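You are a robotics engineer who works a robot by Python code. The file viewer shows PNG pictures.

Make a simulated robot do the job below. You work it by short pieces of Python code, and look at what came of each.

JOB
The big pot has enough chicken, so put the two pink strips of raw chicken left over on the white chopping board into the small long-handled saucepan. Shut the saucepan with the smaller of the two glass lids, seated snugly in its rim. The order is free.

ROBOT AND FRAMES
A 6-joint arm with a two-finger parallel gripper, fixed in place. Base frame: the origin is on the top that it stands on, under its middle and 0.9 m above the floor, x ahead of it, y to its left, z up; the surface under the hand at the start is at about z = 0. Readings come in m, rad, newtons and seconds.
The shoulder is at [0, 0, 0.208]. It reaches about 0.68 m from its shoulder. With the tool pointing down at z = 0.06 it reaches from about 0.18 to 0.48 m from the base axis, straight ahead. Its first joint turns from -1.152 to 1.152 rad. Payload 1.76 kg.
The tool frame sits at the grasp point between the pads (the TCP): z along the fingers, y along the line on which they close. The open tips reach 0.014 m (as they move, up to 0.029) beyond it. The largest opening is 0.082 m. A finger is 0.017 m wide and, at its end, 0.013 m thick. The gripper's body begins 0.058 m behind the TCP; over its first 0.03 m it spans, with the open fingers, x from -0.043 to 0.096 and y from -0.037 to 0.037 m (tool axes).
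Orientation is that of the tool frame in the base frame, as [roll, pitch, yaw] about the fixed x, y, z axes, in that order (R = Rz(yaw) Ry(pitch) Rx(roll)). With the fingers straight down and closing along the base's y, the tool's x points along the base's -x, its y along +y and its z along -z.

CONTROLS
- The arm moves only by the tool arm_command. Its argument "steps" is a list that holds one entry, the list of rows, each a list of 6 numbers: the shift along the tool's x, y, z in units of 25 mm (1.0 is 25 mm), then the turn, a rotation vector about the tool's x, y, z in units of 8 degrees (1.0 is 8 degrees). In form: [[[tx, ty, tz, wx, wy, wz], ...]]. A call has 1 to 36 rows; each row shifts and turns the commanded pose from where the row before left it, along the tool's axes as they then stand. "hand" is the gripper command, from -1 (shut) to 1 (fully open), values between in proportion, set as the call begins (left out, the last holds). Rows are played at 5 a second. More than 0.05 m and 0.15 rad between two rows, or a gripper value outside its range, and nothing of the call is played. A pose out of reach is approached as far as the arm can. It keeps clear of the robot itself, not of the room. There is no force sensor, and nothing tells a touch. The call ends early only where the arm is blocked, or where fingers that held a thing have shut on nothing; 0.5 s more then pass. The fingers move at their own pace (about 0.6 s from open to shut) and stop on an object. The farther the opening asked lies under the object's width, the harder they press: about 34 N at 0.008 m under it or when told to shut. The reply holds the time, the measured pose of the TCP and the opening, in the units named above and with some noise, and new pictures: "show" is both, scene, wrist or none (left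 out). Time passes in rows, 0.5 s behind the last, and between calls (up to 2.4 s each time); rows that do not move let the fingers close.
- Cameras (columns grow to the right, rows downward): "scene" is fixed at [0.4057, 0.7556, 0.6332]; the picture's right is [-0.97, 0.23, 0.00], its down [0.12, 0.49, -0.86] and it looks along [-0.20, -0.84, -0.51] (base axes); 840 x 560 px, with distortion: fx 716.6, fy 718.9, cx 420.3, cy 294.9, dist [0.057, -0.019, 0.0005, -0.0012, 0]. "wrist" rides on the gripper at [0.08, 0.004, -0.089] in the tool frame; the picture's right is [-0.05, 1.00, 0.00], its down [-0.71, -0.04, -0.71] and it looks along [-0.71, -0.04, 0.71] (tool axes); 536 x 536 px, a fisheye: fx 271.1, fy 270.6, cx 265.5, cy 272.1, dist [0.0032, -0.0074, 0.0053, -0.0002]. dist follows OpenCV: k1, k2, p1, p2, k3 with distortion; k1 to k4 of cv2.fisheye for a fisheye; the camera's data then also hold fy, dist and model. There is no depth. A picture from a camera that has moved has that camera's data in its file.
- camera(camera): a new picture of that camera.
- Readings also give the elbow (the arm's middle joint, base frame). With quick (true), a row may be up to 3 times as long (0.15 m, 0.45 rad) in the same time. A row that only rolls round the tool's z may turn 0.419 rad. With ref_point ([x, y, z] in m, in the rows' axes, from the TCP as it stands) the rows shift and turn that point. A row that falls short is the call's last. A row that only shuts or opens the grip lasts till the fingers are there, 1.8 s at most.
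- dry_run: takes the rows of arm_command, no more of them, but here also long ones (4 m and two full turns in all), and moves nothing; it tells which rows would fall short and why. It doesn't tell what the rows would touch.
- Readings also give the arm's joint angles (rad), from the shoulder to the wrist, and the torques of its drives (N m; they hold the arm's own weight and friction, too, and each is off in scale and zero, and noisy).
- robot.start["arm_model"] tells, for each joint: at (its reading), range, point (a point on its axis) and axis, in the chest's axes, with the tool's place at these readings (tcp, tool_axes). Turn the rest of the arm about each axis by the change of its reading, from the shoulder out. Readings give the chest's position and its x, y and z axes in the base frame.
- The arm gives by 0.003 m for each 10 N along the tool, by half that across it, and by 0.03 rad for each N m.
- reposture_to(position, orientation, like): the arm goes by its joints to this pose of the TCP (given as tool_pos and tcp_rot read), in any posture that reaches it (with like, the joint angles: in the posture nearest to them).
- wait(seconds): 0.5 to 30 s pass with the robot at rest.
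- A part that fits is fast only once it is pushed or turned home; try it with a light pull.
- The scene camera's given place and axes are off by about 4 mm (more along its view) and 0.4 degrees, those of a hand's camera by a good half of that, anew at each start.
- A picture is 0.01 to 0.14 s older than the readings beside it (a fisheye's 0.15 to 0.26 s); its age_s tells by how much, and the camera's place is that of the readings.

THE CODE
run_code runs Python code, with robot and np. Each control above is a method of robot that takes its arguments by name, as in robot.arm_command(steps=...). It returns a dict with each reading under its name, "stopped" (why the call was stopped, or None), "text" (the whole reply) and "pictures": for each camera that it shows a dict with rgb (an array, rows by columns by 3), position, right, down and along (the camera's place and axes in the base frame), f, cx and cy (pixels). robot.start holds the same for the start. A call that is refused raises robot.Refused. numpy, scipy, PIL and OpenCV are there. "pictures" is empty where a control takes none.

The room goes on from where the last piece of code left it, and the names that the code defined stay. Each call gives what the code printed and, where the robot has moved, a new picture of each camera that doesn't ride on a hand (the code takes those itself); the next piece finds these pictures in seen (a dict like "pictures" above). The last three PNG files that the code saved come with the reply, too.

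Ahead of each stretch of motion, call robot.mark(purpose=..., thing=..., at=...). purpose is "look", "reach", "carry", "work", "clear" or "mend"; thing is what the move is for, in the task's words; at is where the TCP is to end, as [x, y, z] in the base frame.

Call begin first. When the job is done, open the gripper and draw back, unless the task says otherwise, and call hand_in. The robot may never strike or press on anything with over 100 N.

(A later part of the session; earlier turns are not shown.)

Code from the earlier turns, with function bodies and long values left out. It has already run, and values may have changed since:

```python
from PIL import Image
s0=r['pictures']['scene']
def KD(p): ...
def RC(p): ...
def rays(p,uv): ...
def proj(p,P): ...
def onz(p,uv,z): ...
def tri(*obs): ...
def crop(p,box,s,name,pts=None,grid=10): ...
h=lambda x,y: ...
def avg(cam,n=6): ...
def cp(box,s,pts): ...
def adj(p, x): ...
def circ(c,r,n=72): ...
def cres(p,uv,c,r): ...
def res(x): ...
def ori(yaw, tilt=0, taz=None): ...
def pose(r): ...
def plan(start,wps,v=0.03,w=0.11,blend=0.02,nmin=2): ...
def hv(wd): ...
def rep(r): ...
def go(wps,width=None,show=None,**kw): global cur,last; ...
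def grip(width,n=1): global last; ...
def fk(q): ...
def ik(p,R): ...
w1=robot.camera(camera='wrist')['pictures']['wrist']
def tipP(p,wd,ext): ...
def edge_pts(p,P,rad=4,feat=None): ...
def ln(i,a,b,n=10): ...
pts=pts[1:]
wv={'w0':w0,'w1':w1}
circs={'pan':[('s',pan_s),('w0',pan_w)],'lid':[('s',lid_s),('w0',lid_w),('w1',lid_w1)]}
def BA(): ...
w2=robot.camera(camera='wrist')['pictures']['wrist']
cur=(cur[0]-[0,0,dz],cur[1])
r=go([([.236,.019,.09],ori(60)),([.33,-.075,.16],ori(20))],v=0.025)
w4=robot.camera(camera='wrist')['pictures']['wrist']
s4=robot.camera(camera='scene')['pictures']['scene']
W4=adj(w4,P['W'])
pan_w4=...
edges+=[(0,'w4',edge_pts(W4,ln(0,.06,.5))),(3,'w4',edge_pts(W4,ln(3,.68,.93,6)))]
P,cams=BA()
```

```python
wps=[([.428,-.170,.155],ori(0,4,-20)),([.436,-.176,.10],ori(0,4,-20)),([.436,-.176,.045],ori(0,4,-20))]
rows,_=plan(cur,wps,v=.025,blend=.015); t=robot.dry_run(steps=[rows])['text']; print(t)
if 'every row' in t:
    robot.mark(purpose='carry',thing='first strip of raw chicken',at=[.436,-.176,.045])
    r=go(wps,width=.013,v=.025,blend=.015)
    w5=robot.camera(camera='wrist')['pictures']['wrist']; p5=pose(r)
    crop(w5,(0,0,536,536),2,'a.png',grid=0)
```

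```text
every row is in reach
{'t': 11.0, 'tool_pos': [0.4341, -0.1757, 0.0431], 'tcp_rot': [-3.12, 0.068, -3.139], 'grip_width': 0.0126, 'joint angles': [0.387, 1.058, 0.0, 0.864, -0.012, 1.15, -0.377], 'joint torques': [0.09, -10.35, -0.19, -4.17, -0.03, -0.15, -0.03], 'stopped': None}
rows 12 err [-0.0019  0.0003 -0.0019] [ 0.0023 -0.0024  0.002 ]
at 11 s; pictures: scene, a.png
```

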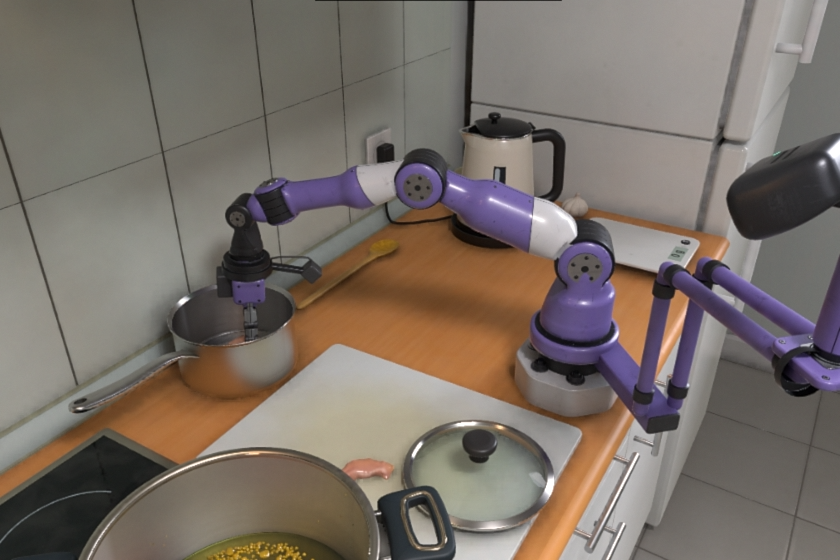

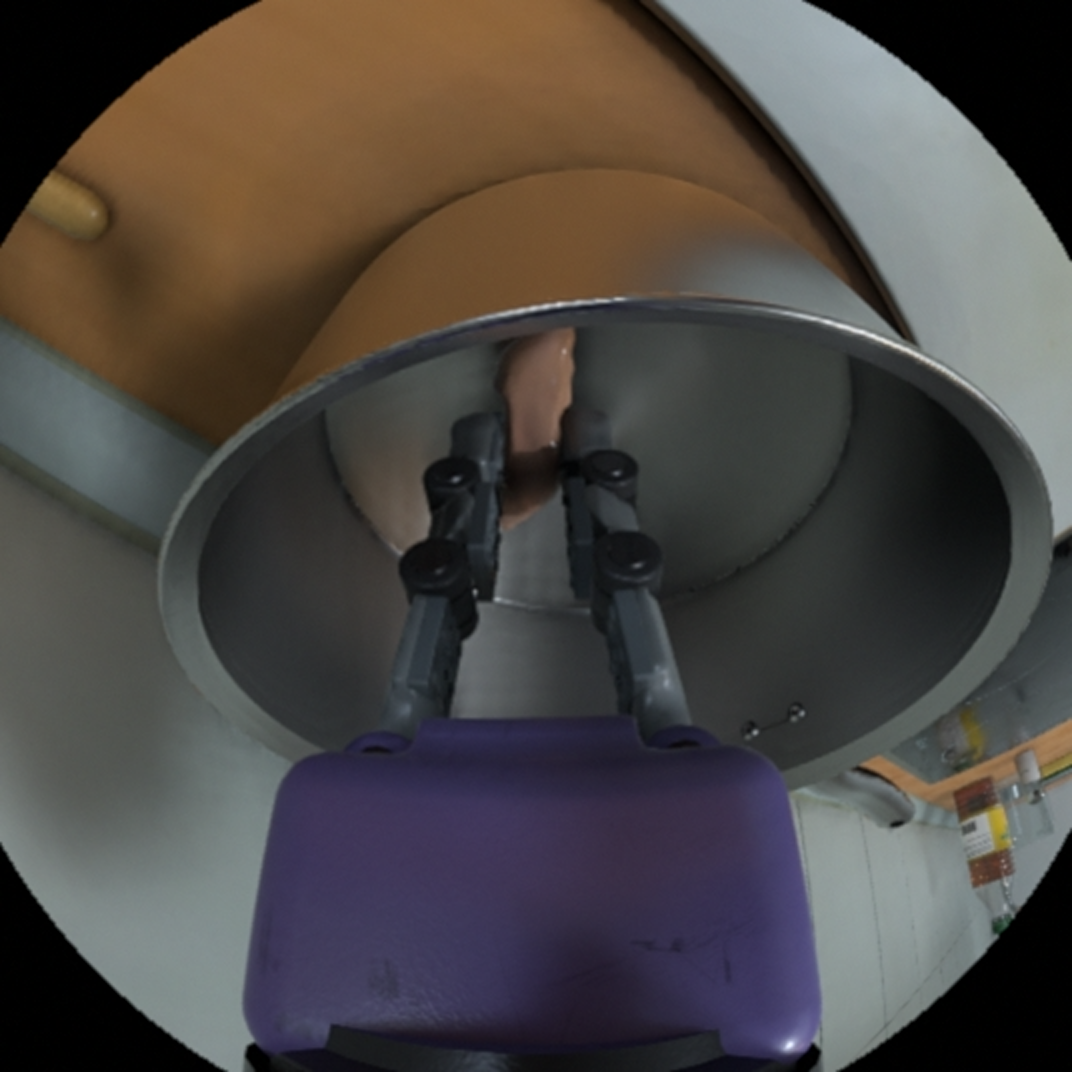

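```python
robot.mark(purpose='clear',thing='first strip of raw chicken',at=[.425,-.160,.155])
r=grip(.05)
w6=robot.camera(camera='wrist')['pictures']['wrist']
crop(w6,(150,130,390,350),4,'a.png')
```

```text
{'t': 11.7, 'tool_pos': [0.4341, -0.1757, 0.0431], 'tcp_rot': [-3.12, 0.068, -3.139], 'grip_width': 0.0496, 'joint angles': [0.387, 1.058, 0.0, 0.864, -0.012, 1.15, -0.377], 'joint torques': [-0.21, -10.14, -0.23, -4.48, -0.02, -0.07, 0.02], 'stopped': None}
at 12 s; pictures: scene, a.png
```

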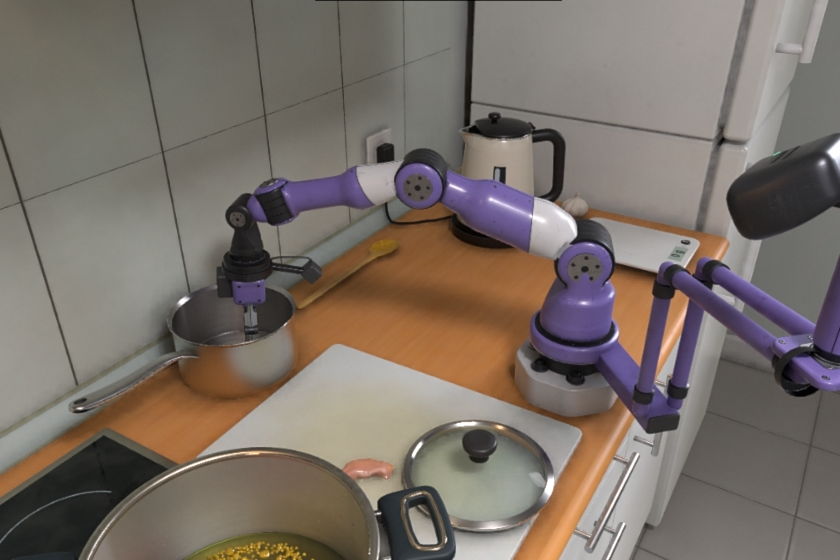

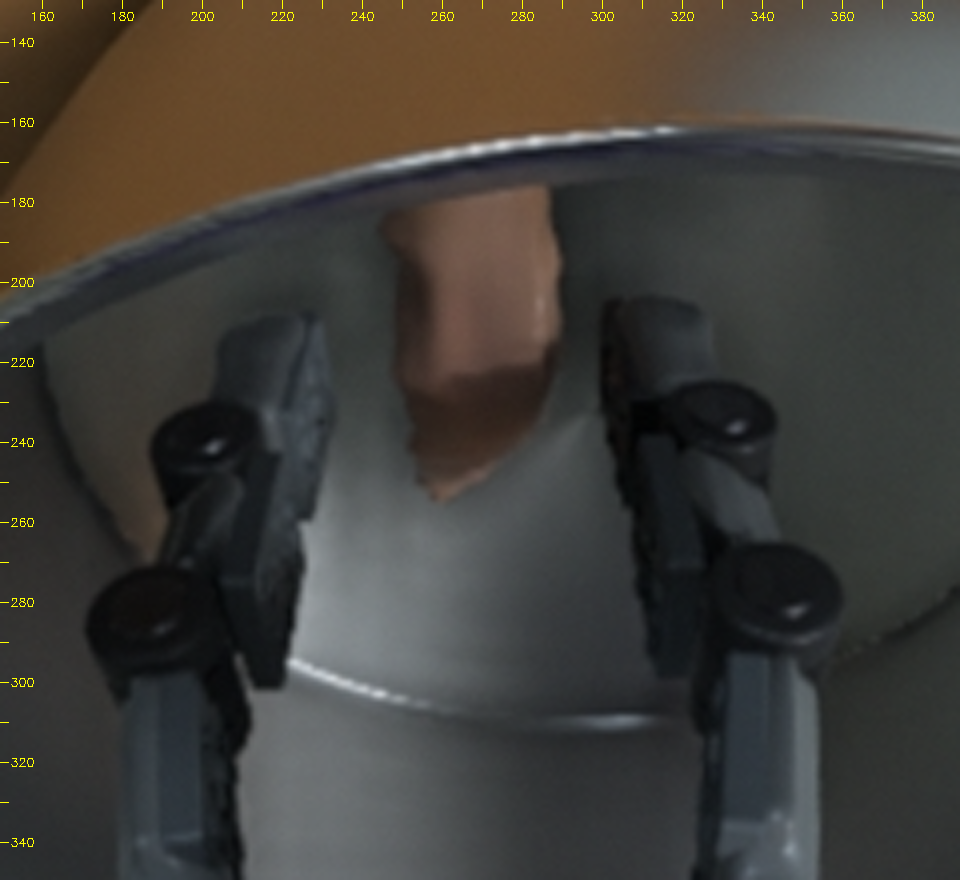

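```python
robot.mark(purpose='reach',thing='second strip of raw chicken',at=[.313,.116,.038])
r=go([([.430,-.171,.155],ori(0,4,-20)),([.365,-.02,.15],ori(3)),([.313,.116,.095],ori(5))],v=.03,blend=.018)
w7=robot.camera(camera='wrist')['pictures']['wrist']; p7=pose(r)
crop(w7,(0,0,536,536),2,'a.png',grid=0); crop(w7,(180,100,360,270),5,'b.png')
```

```text
{'t': 15.6, 'tool_pos': [0.3101, 0.1166, 0.0947], 'tcp_rot': [-3.14, -0.001, -3.061], 'grip_width': 0.0496, 'joint angles': [-0.356, 0.403, 0.0, 1.772, 0.002, 0.969, 0.272], 'joint torques': [0.18, -6.38, -0.21, -4.12, -0.1, -0.01, 0.06], 'stopped': None}
rows 17 err [-0.0029  0.0006 -0.0003] [-0.0017  0.0009 -0.0067]
at 16 s; pictures: scene, a.png, b.png
```

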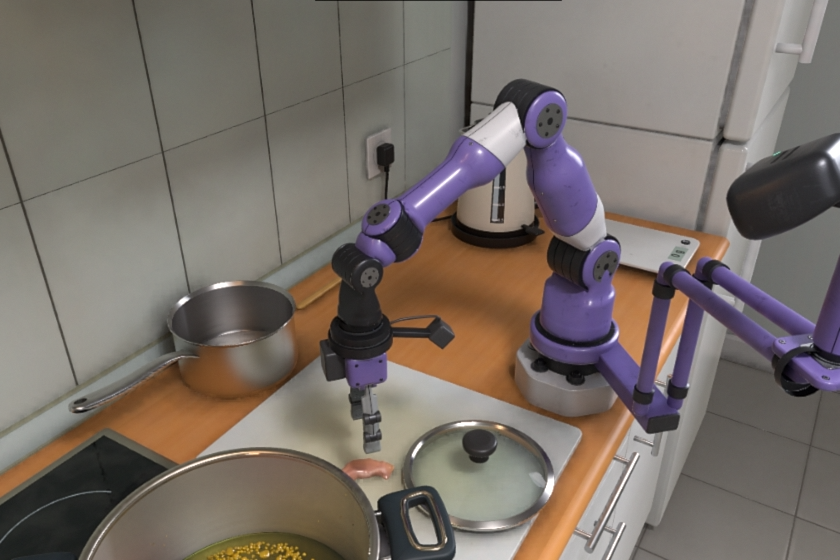

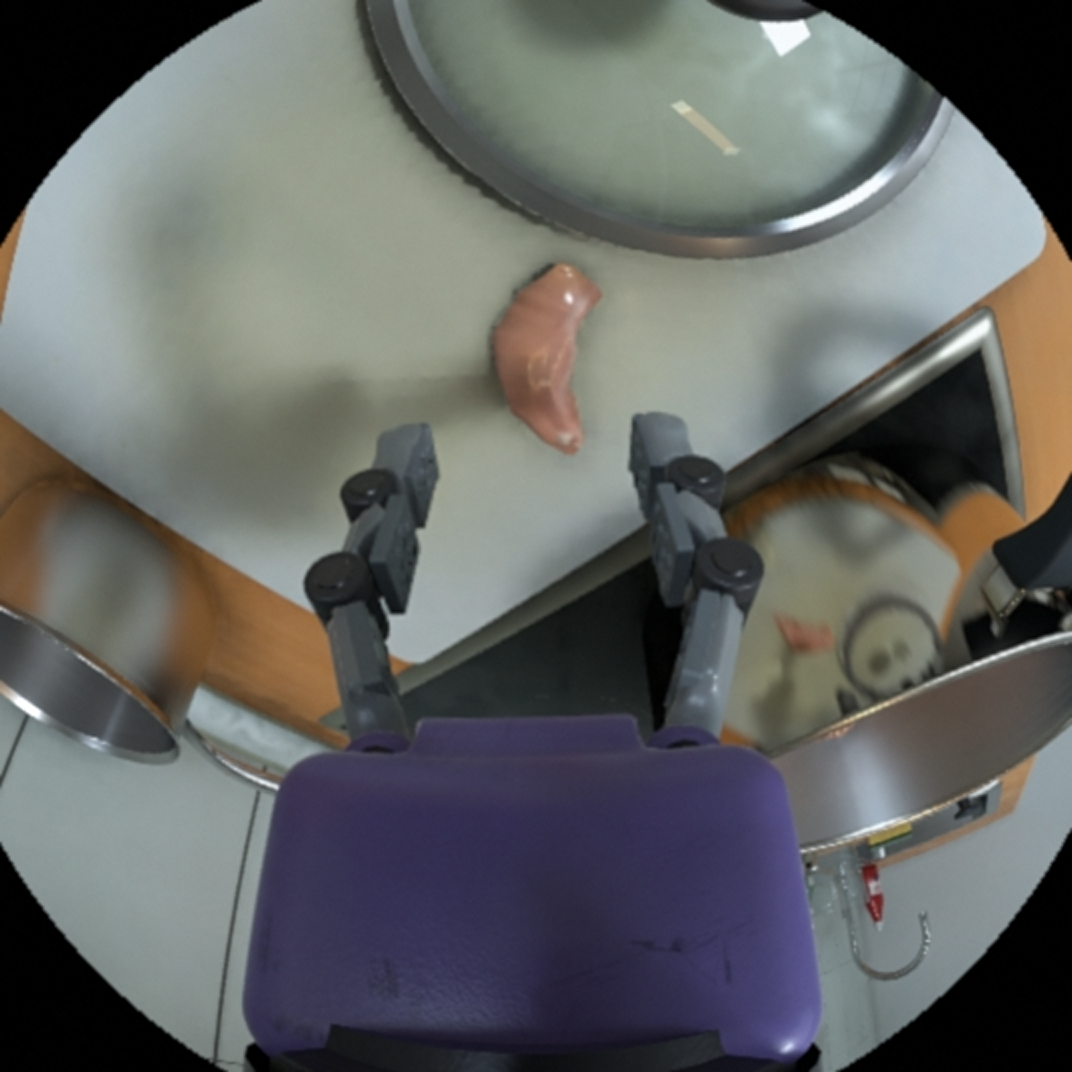

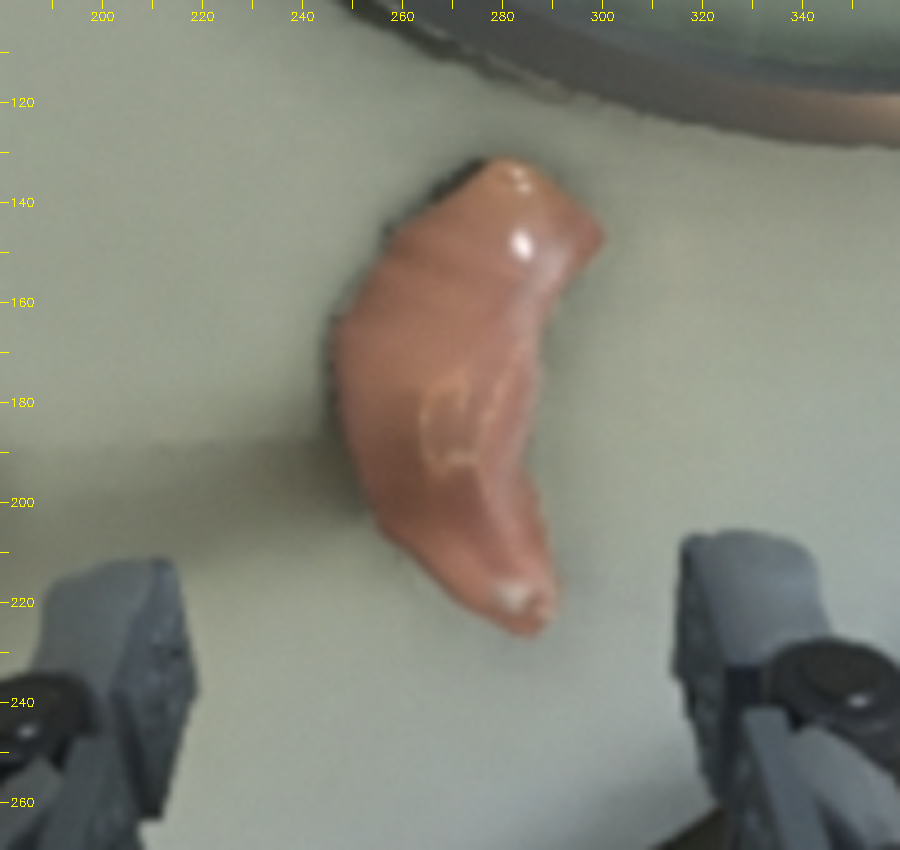

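```python
wv['w7']=w7; wv['w5']=w5
W7=adj(w7,P['W'])
pts[4]['w7']=cp((180,100),5,(604,238))
edges+=[(3,'w7',edge_pts(W7,ln(3,.3,.85,8)))]
pan_w5=np.array([h(*q) for q in [(158,580),(170,522),(210,457),(290,392),(380,348),(480,315),(570,299),(660,294),(760,301),(860,325),(960,370),(1025,440),(1052,520),(1040,598),(990,672),(920,730),(850,767),(172,645),(215,708),(270,750)]])
circs['pan'].append(('w5',pan_w5))
circs['lid'].append(('w7',np.array([h(*q) for q in [(368,20),(398,95),(460,163),(540,216),(630,248),(720,258),(810,245),(880,208),(935,148)]])))
P,cams=BA()
print(onz(cams['w7'],cp((180,100),5,[(505,157),(604,238),(336,350),(360,480),(540,360),(528,460),(535,638),(440,400)]),0.012))
```

```text
cost 91.34154666165765 385
S [-0.0009  0.0076 -0.0047  0.0031 -0.0003 -0.0036] +- [0.0024 0.0032 0.0023 0.0028 0.002  0.0025]
W [-0.0004  0.0016  0.0004  0.0005  0.      0.0029] +- [0.0022 0.0025 0.0024 0.0004 0.0006 0.0008]
zb [0.0076] +- [0.0011]
ext [0.014  0.0257] +- [0.0006 0.001 ]
dw0 [ 0.0031  0.0022 -0.0001 -0.0001 -0.0002 -0.    ] +- [0.0022 0.002  0.0017 0.0005 0.0005 0.0005]
dw1 [-0.0072 -0.0006  0.0034  0.0001  0.0009 -0.0005] +- [0.0037 0.0017 0.0024 0.0004 0.0008 0.0005]
dw2 [-0.0003 -0.0001 -0.0002 -0.0001  0.      0.0021] +- [0.002  0.0019 0.002  0.0004 0.0005 0.001 ]
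dw4 [ 0.0018  0.0029  0.001   0.0003 -0.0019  0.0031] +- [0.0027 0.0032 0.0021 0.0005 0.0011 0.0011]
dw7 [-0.0007 -0.0025 -0.0048 -0.0001 -0.0002 -0.0004] +- [0.0019 0.0036 0.0033 0.0004 0.0005 0.0006]
dw5 [-0.0002 -0.0024 -0.0006 -0.0011  0.0016 -0.0004] +- [0.0018 0.0032 0.002  0.0011 0.0009 0.0007]
pan [ 0.4579 -0.1592  0.0873  0.0892] +- [0.0009 0.0011 0.0011 0.0004]
lid [0.1835 0.1564 0.0165 0.0902] +- [0.0007 0.0007 0.001  0.0003]
l0 [ 2.384  -0.0946] +- [0.0032 0.0009]
l1 [0.8168 0.0551] +- [0.0042 0.0012]
l3 [-2.3324  0.3396] +- [0.0039 0.0011]
p0 [ 0.215  -0.0014  0.0109] +- [0.0007 0.0008 0.0016]
p1 [0.2516 0.0511 0.0102] +- [0.0008 0.0009 0.0015]
p2 [0.1837 0.1559 0.0645] +- [0.0009 0.0011 0.0013]
p3 [ 0.6298 -0.0493 -0.0034] +- [0.0019 0.0019 0.002 ]
p4 [0.2915 0.1373 0.0084] +- [0.0009 0.0008 0.0018]
p5 [0.6393 0.0272 0.092 ] +- [0.0018 0.0021 0.0017]
p6 [ 0.3589 -0.2859  0.0053] +- [0.0019 0.0036 0.0036]
[[0.2801 0.1236 0.012 ]
 [0.2904 0.1369 0.012 ]
 [0.3079 0.1028 0.012 ]
 [0.328  0.106  0.012 ]
 [0.3084 0.13   0.012 ]
 [0.324  0.1294 0.012 ]
 [0.3547 0.1328 0.012 ]
 [0.3151 0.1168 0.012 ]]
at 16 s; pictures: none, as the robot has not moved
```

```python
robot.mark(purpose='reach',thing='second strip of raw chicken',at=[.3155,.117,.038])
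r=go([([.3175,.1168,.0380],ori(4))],v=0.018)
w8=robot.camera(camera='wrist')['pictures']['wrist']; crop(w8,(150,130,390,350),4,'a.png')
if r['stopped'] is None and np.linalg.norm(np.array(r['tool_pos'])-[.3155,.117,.038])<.003:
    r=grip(.014,2)
    w9=robot.camera(camera='wrist')['pictures']['wrist']; s9=robot.camera(camera='scene')['pictures']['scene']
    crop(w9,(150,130,390,350),4,'b.png'); crop(s9,(310,400,440,505),8,'c.png')
```

```text
{'t': 17.1, 'tool_pos': [0.316, 0.1157, 0.0367], 'tcp_rot': [-3.139, -0.004, -3.07], 'grip_width': 0.0496, 'joint angles': [-0.351, 0.56, 0.0, 1.794, 0.0, 0.792, 0.279], 'joint torques': [-0.44, -7.62, -0.24, -3.2, -0.02, -0.05, 0.03], 'stopped': None}
rows 6 err [-0.0015 -0.0011 -0.0013] [-0.0029  0.0038  0.0018]
{'t': 18.3, 'tool_pos': [0.3167, 0.116, 0.039], 'tcp_rot': [-3.141, -0.003, -3.07], 'grip_width': 0.0145, 'joint angles': [-0.351, 0.555, 0.0, 1.794, 0.0, 0.794, 0.279], 'joint torques': [-0.2, -6.11, -0.22, -2.88, 0.0, -0.03, 0.03], 'stopped': None}
at 18 s; pictures: scene, a.png, b.png, c.png
```

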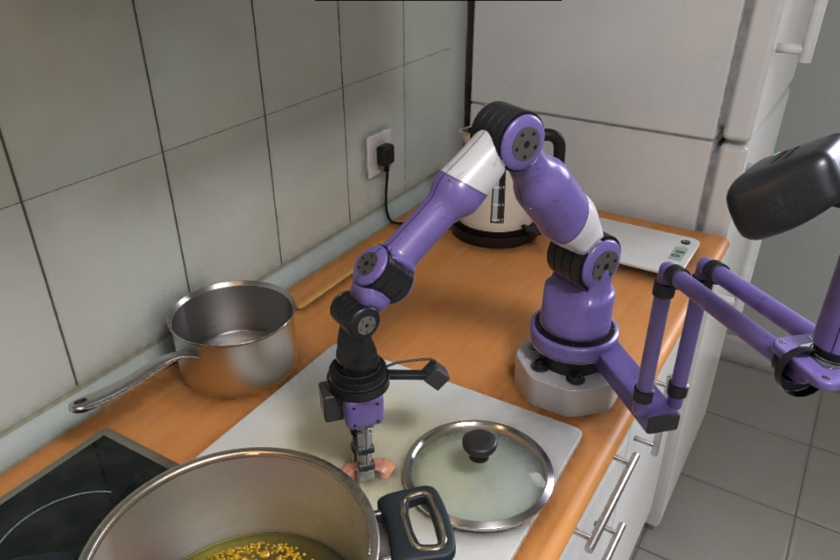

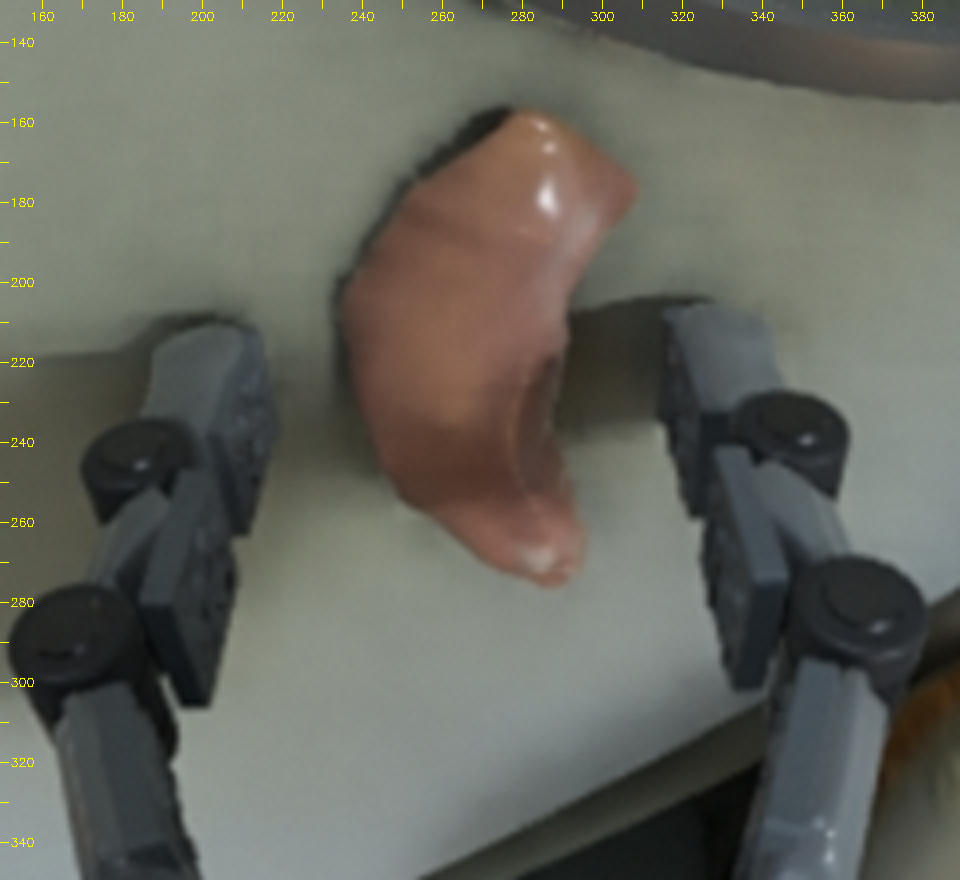

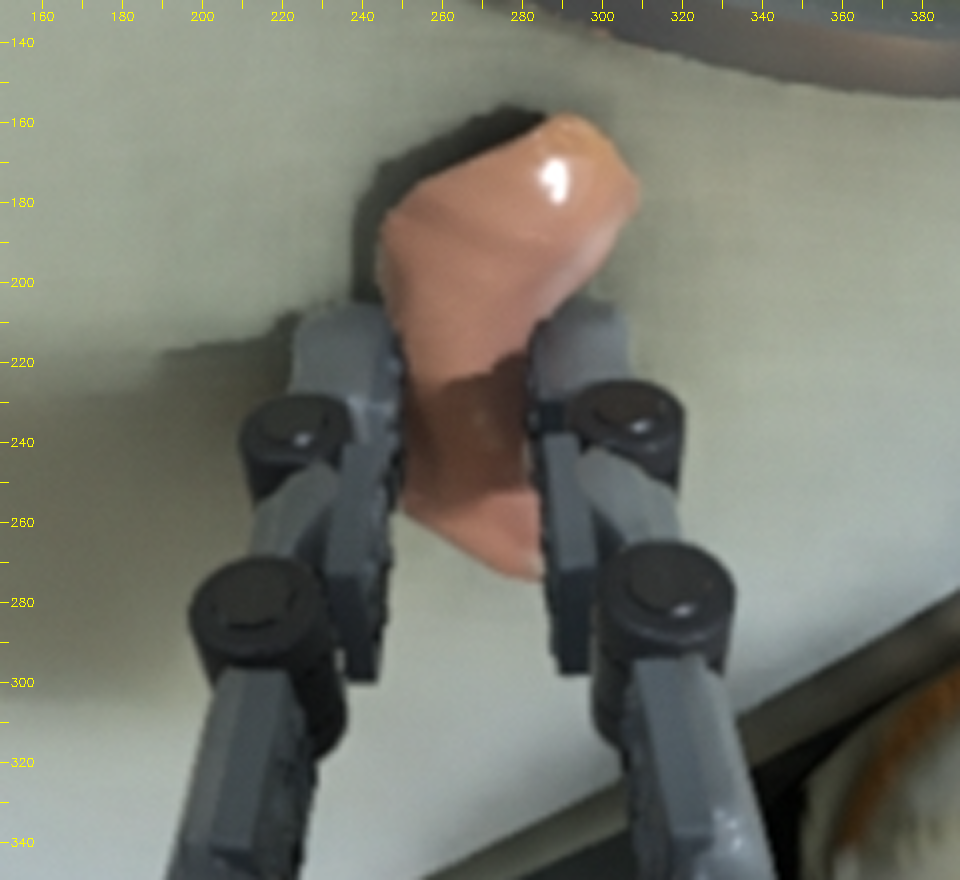

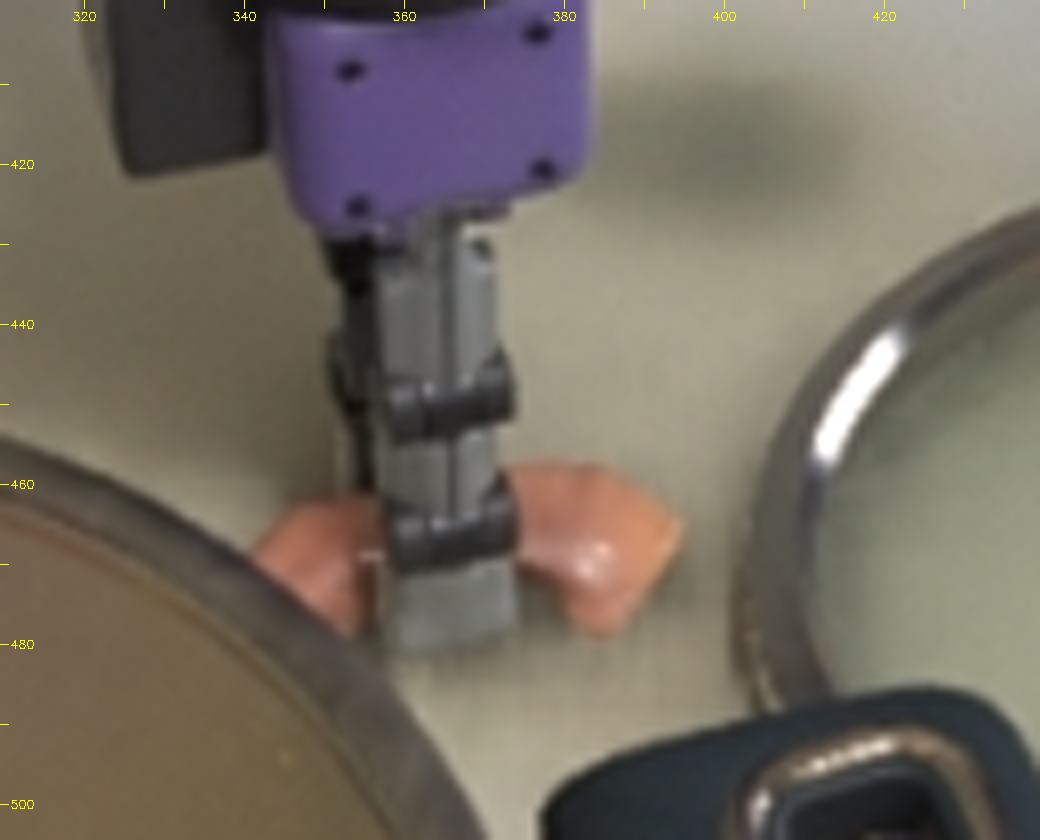

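```python
robot.mark(purpose='carry',thing='second strip of raw chicken',at=[.452,-.134,.042])
r=go([([.320,.112,.095],ori(4)),([.375,.0,.16],ori(2,2,-20)),([.445,-.132,.15],ori(0,5,-17))],v=.027,blend=.018)
w10=robot.camera(camera='wrist')['pictures']['wrist']; s10=robot.camera(camera='scene')['pictures']['scene']; p10=pose(r)
crop(w10,(0,0,536,536),2,'a.png',[proj(adj(w10,P['W']),circ(P['pan'][:3],P['pan'][3]))],grid=0)
```

```text
{'t': 21.8, 'tool_pos': [0.4428, -0.1342, 0.1498], 'tcp_rot': [-3.116, 0.081, -3.14], 'grip_width': 0.0145, 'joint angles': [0.293, 0.897, 0.0, 0.733, -0.003, 1.428, -0.29], 'joint torques': [-0.1, -10.09, -0.23, -4.36, 0.07, -0.18, -0.03], 'stopped': None}
rows 15 err [-0.0022 -0.0022 -0.0002] [-0.      0.0024  0.0005]
at 22 s; pictures: scene, a.png
```

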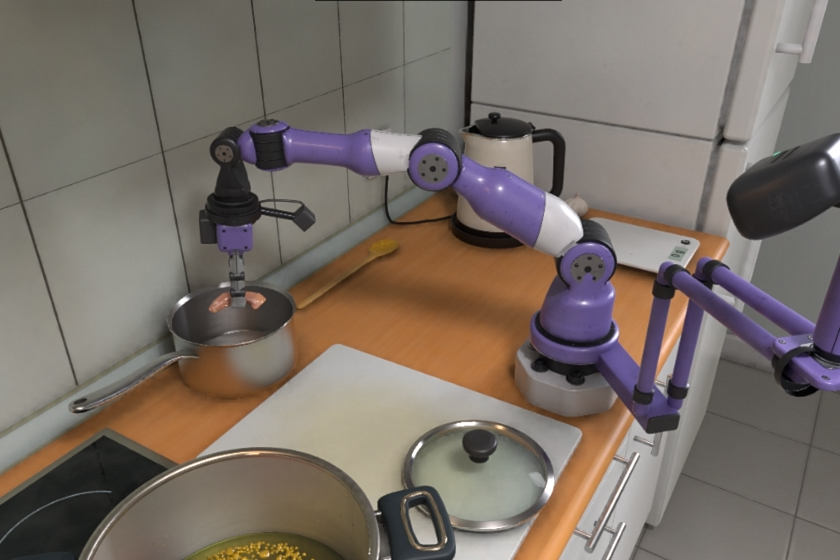

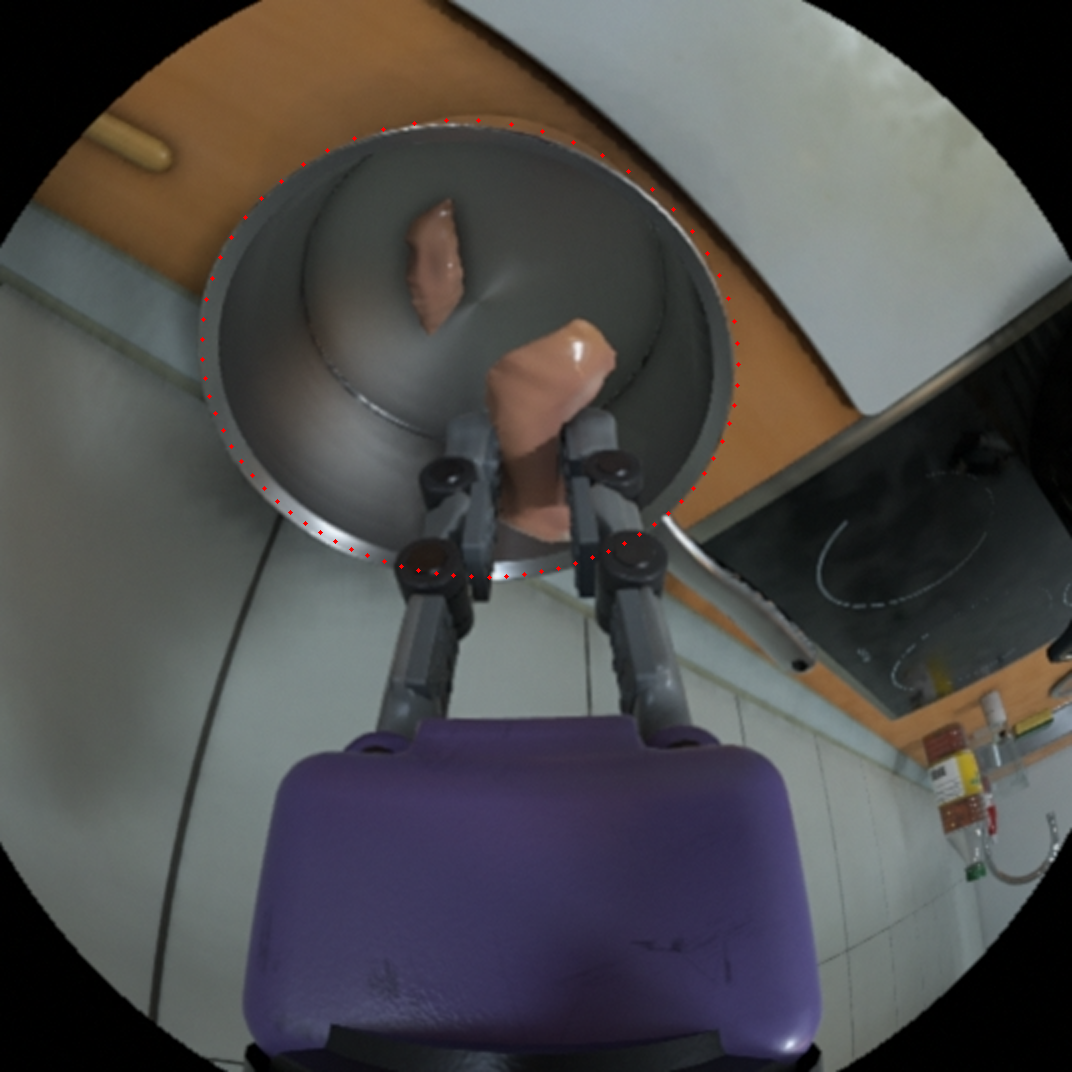

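```python
r=go([([.454,-.133,.044],ori(0,5,-17))],v=.022)
w11=robot.camera(camera='wrist')['pictures']['wrist']; p11=pose(r)
if r['stopped'] is None:
    robot.mark(purpose='clear',thing='second strip of raw chicken',at=[.445,-.134,.155])
    r=grip(.046,2)
w12=robot.camera(camera='wrist')['pictures']['wrist']
crop(w12,(0,0,536,536),2,'a.png',[proj(adj(w12,P['W']),circ(P['pan'][:3],P['pan'][3]))],grid=0)
crop(w10,(85,45,385,305),4,'b.png')
crop(w2,(280,200,536,440),4,'c.png')
```

```text
{'t': 23.6, 'tool_pos': [0.4529, -0.133, 0.0425], 'tcp_rot': [-3.116, 0.081, -3.14], 'grip_width': 0.0145, 'joint angles': [0.288, 1.058, 0.0, 0.864, 0.002, 1.133, -0.288], 'joint torques': [-0.15, -9.68, -0.23, -4.69, 0.01, -0.02, 0.0], 'stopped': None}
rows 7 err [-0.0011  0.     -0.0015] [-0.      0.0024  0.0005]
{'t': 24.7, 'tool_pos': [0.4528, -0.133, 0.0425], 'tcp_rot': [-3.116, 0.081, -3.14], 'grip_width': 0.0455, 'joint angles': [0.288, 1.058, 0.0, 0.864, 0.002, 1.133, -0.288], 'joint torques': [-0.21, -10.07, -0.16, -4.45, -0.01, -0.1, 0.01], 'stopped': None}
at 25 s; pictures: scene, a.png, b.png, c.png
```

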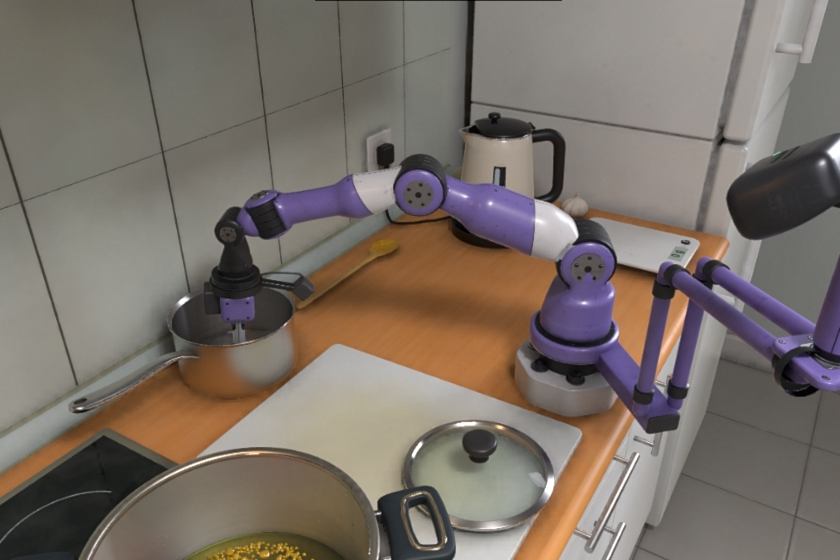

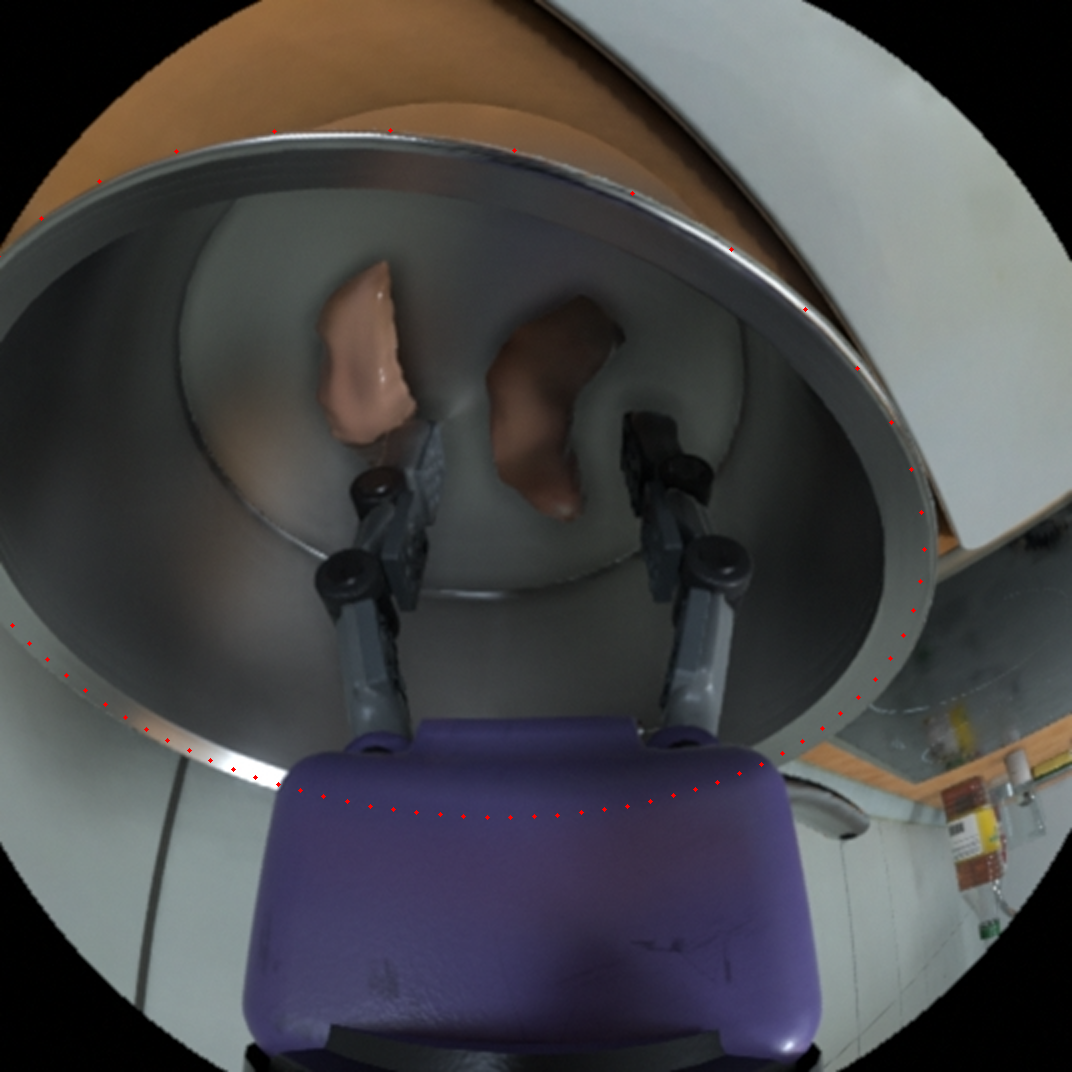

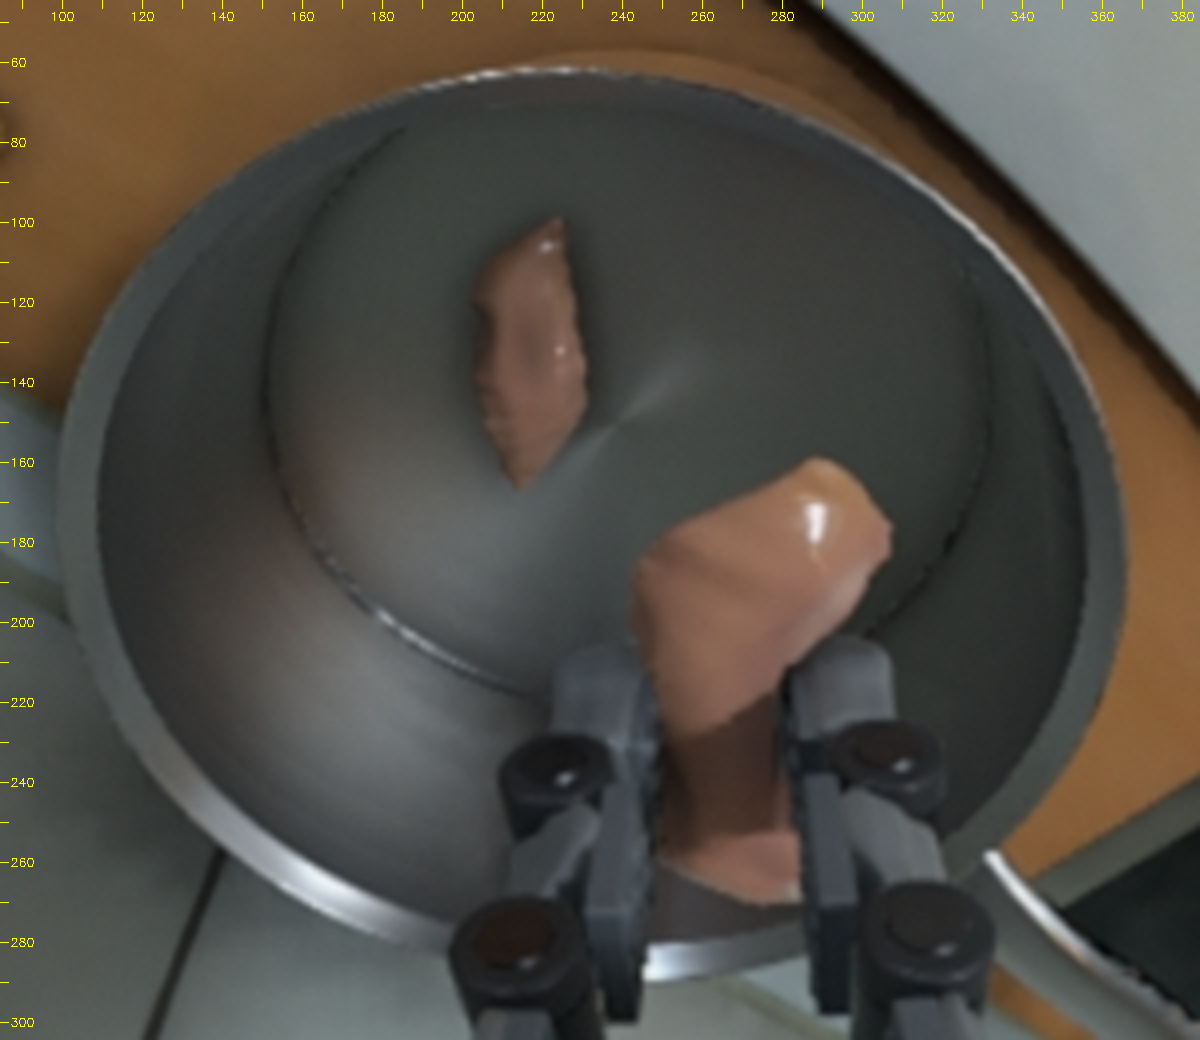

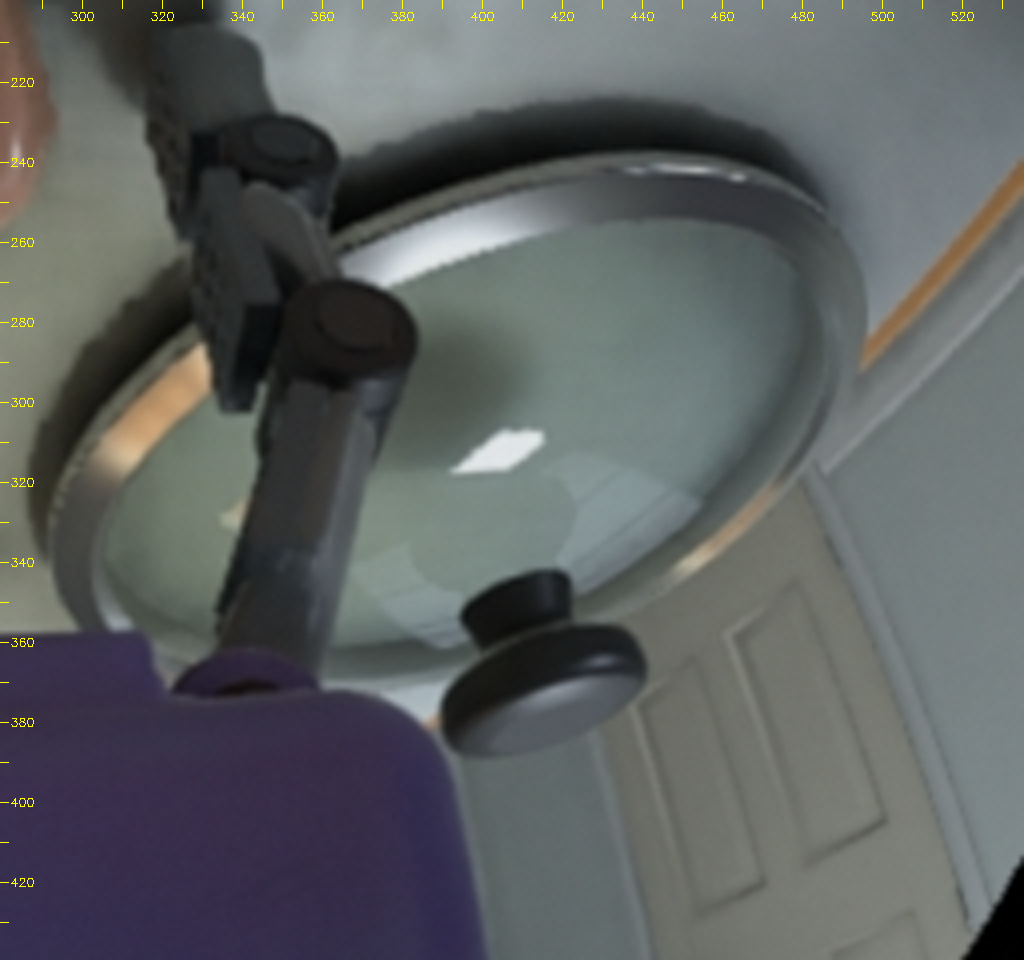

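```python
crop(w11,(140,110,340,290),4,'a.png'); crop(w12,(140,110,340,290),4,'b.png')
a=np.array(Image.open('a.png')); b=np.array(Image.open('b.png'))
Image.fromarray((255*(np.hstack([a,b])/255.)**.65).astype(np.uint8)).save('a.png')
wv['w10']=w10; wv['w12']=w12
circs['pan'].append(('w10',cp((85,45),4,[(57,510),(70,385),(120,278),(200,198),(300,132),(420,85),(550,66),(680,76),(800,113),(910,170),(1010,255),(1085,365),(1122,490),(1124,620),(1092,730),(1030,822),(750,972),(660,982),(400,943),(280,893),(170,805),(95,690),(63,590)])))
circs['pan'].append(('w12',np.array([h(*q) for q in [(40,222),(130,172),(240,140),(370,131),(520,152),(650,196),(780,280),(870,368),(922,460),(938,545),(924,620),(875,700),(810,748),(260,786),(180,754),(100,708),(30,652)]])))
circs['lid'].append(('w2',cp((280,200),4,[(49,545),(65,470),(110,402),(170,345),(380,218),(480,180),(580,157),(670,151),(760,166),(830,215),(866,300),(850,390),(800,475),(720,555),(640,608),(400,685),(70,612)])))
edges+=[(3,'w10',edge_pts(adj(w10,P['W']),ln(3,.1,.75,8)))]
P,cams=BA()
# knob model overlay
kc=P['lid'][:2]
def ring(z,r): return circ([kc[0],kc[1],z],r,36)
rings=[ring(.066,.012),ring(.060,.019),ring(.054,.019),ring(.041,.011)]
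crop(w2,(380,330,460,400),8,'b.png',[proj(cams['w2'],q) for q in rings]); b=np.array(Image.open('b.png'))
crop(w1,(375,250,455,320),8,'b.png',[proj(cams['w1'],q) for q in rings]); c=np.array(Image.open('b.png'))
crop(s0,(455,420,505,470),11,'b.png',[proj(cams['s'],q) for q in rings]); d=np.array(Image.open('b.png').resize((560,560)))
Image.fromarray(np.hstack([b,c,d])).save('b.png')
```

```text
cost 122.21281998829966 462
S [ 0.0017  0.0056 -0.0062  0.0046  0.0013 -0.0022] +- [0.0024 0.0031 0.0022 0.0028 0.002  0.0023]
W [ 0.0007  0.0019 -0.0005  0.0005  0.0001  0.0032] +- [0.0018 0.0024 0.0022 0.0004 0.0006 0.0008]
zb [0.0089] +- [0.001]
ext [0.014  0.0255] +- [0.0006 0.001 ]
dw0 [ 0.0025  0.0017 -0.0016 -0.     -0.0001 -0.0001] +- [0.0018 0.0018 0.0019 0.0005 0.0005 0.0005]
dw1 [-0.0053 -0.0007  0.0034 -0.      0.0018 -0.0012] +- [0.0036 0.0016 0.0024 0.0004 0.0008 0.0006]
dw2 [-0.0005 -0.0001 -0.0023 -0.0001  0.0002  0.0012] +- [0.0019 0.0017 0.0029 0.0004 0.0005 0.0008]
dw4 [ 0.0014  0.0032  0.0009  0.0003 -0.0007  0.0019] +- [0.0022 0.0032 0.002  0.0005 0.0007 0.001 ]
dw7 [-0.0014 -0.0034 -0.0069 -0.     -0.0001 -0.001 ] +- [0.0022 0.0046 0.0037 0.0004 0.0004 0.0008]
dw5 [-0.0006 -0.002  -0.0005 -0.0011  0.0027 -0.0012] +- [0.0019 0.0028 0.0019 0.001  0.0005 0.0005]
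dw10 [ 0.0007  0.0004  0.0013  0.0012 -0.0006  0.0002] +- [0.002  0.002  0.0025 0.0009 0.0006 0.0004]
dw12 [ 0.0014  0.      0.0013 -0.0016 -0.0004  0.0004] +- [0.0023 0.0019 0.0022 0.0009 0.0005 0.0005]
pan [ 0.4585 -0.1591  0.0884  0.0893] +- [0.0007 0.0009 0.0009 0.0004]
lid [0.1835 0.1558 0.0173 0.0899] +- [0.0006 0.0007 0.0009 0.0003]
l0 [ 2.3853 -0.0943] +- [0.0032 0.0009]
l1 [0.818  0.0541] +- [0.0041 0.0012]
l3 [-2.3279  0.3401] +- [0.0038 0.0009]
p0 [ 0.2149 -0.0019  0.0118] +- [0.0006 0.0008 0.0016]
p1 [0.2514 0.0508 0.0109] +- [0.0008 0.0009 0.0014]
p2 [0.1837 0.1554 0.0653] +- [0.0009 0.0011 0.0012]
p3 [ 0.6294 -0.0491 -0.0028] +- [0.0017 0.0019 0.0019]
p4 [0.2912 0.1369 0.0092] +- [0.0009 0.0009 0.0017]
p5 [0.6388 0.0275 0.0922] +- [0.0017 0.002  0.0017]
p6 [ 0.3594 -0.286   0.0065] +- [0.0017 0.0035 0.0035]
at 25 s; pictures: a.png, b.png
```

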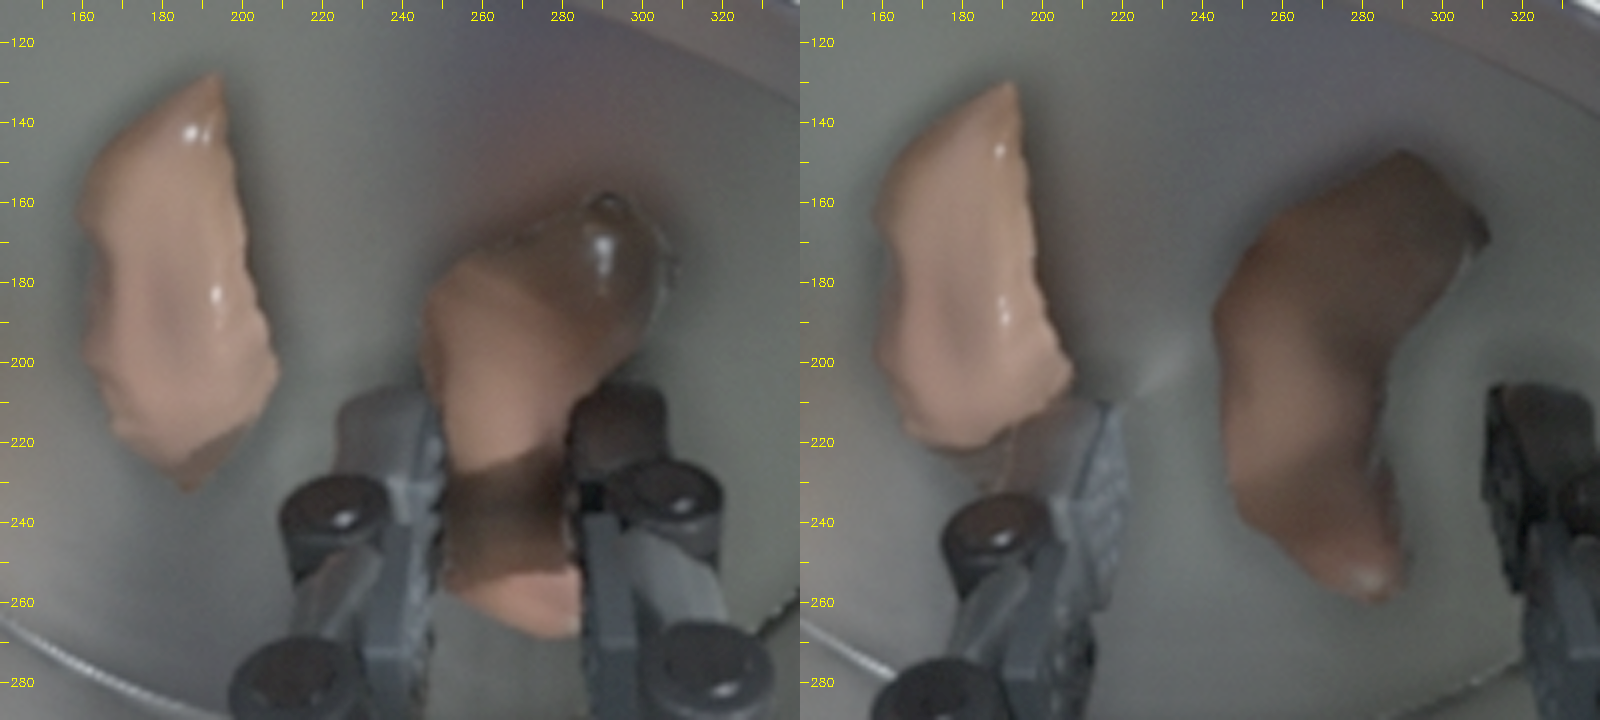

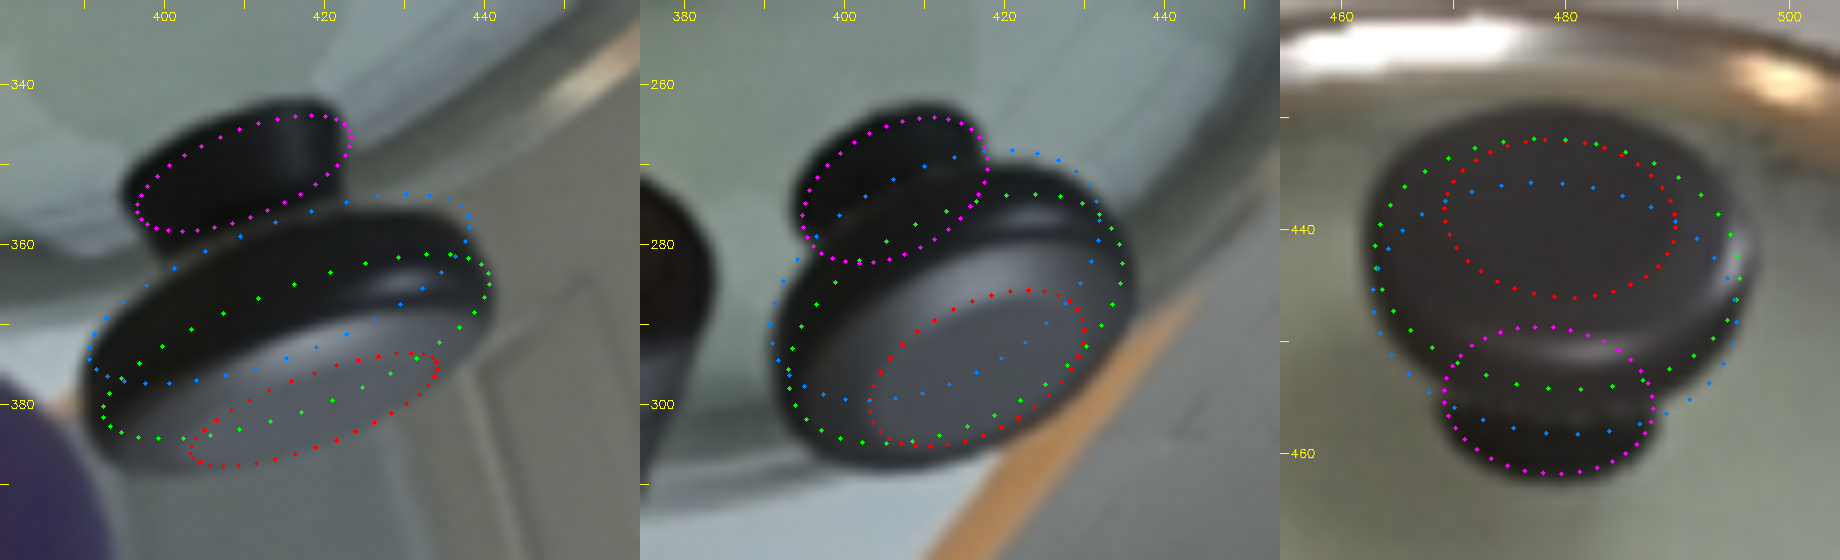

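```python
K=np.array([.1836,.1557,.061]); Rg=ori(40,13); Tg=K-.016*Rg[:,2]; print(Tg,ik(Tg,Rg))
Rp=ori(-19,13); Kp=np.array([.4585,-.159,.133]); Tp=Kp-.016*Rp[:,2]; print(Tp,ik(Tp,Rp),ik(Tp+[0,0,.04],Rp))
r=go([([.447,-.132,.11],ori(0,5,-17)),([.43,-.12,.155],ori(2,5,-15))],v=.03,blend=.012)
w13=robot.camera(camera='wrist')['pictures']['wrist']; p13=pose(r)
crop(w13,(0,0,536,536),2,'a.png',[proj(adj(w13,P['W']),circ(P['pan'][:3],P['pan'][3]))],grid=0)
```

```text
[0.1808 0.1534 0.0766] (array([-0.705, -0.055,  2.488,  0.002,  0.481,  0.006]), 0.0)
[ 0.4551 -0.1578  0.1486] (array([ 0.334,  0.833,  0.863, -0.002,  1.219, -0.001]), 0.0) (array([ 0.335,  0.853,  0.668, -0.004,  1.394,  0.001]), 0.0)
{'t': 26.4, 'tool_pos': [0.4292, -0.12, 0.1541], 'tcp_rot': [-3.116, 0.082, -3.109], 'grip_width': 0.0455, 'joint angles': [0.272, 0.773, 0.0, 0.93, 0.0, 1.354, -0.305], 'joint torques': [-0.32, -9.3, -0.26, -4.48, -0.11, -0.13, 0.05], 'stopped': None}
rows 6 err [-0.0008  0.     -0.0009] [-0.0001  0.0014 -0.0034]
at 26 s; pictures: scene, a.png
```

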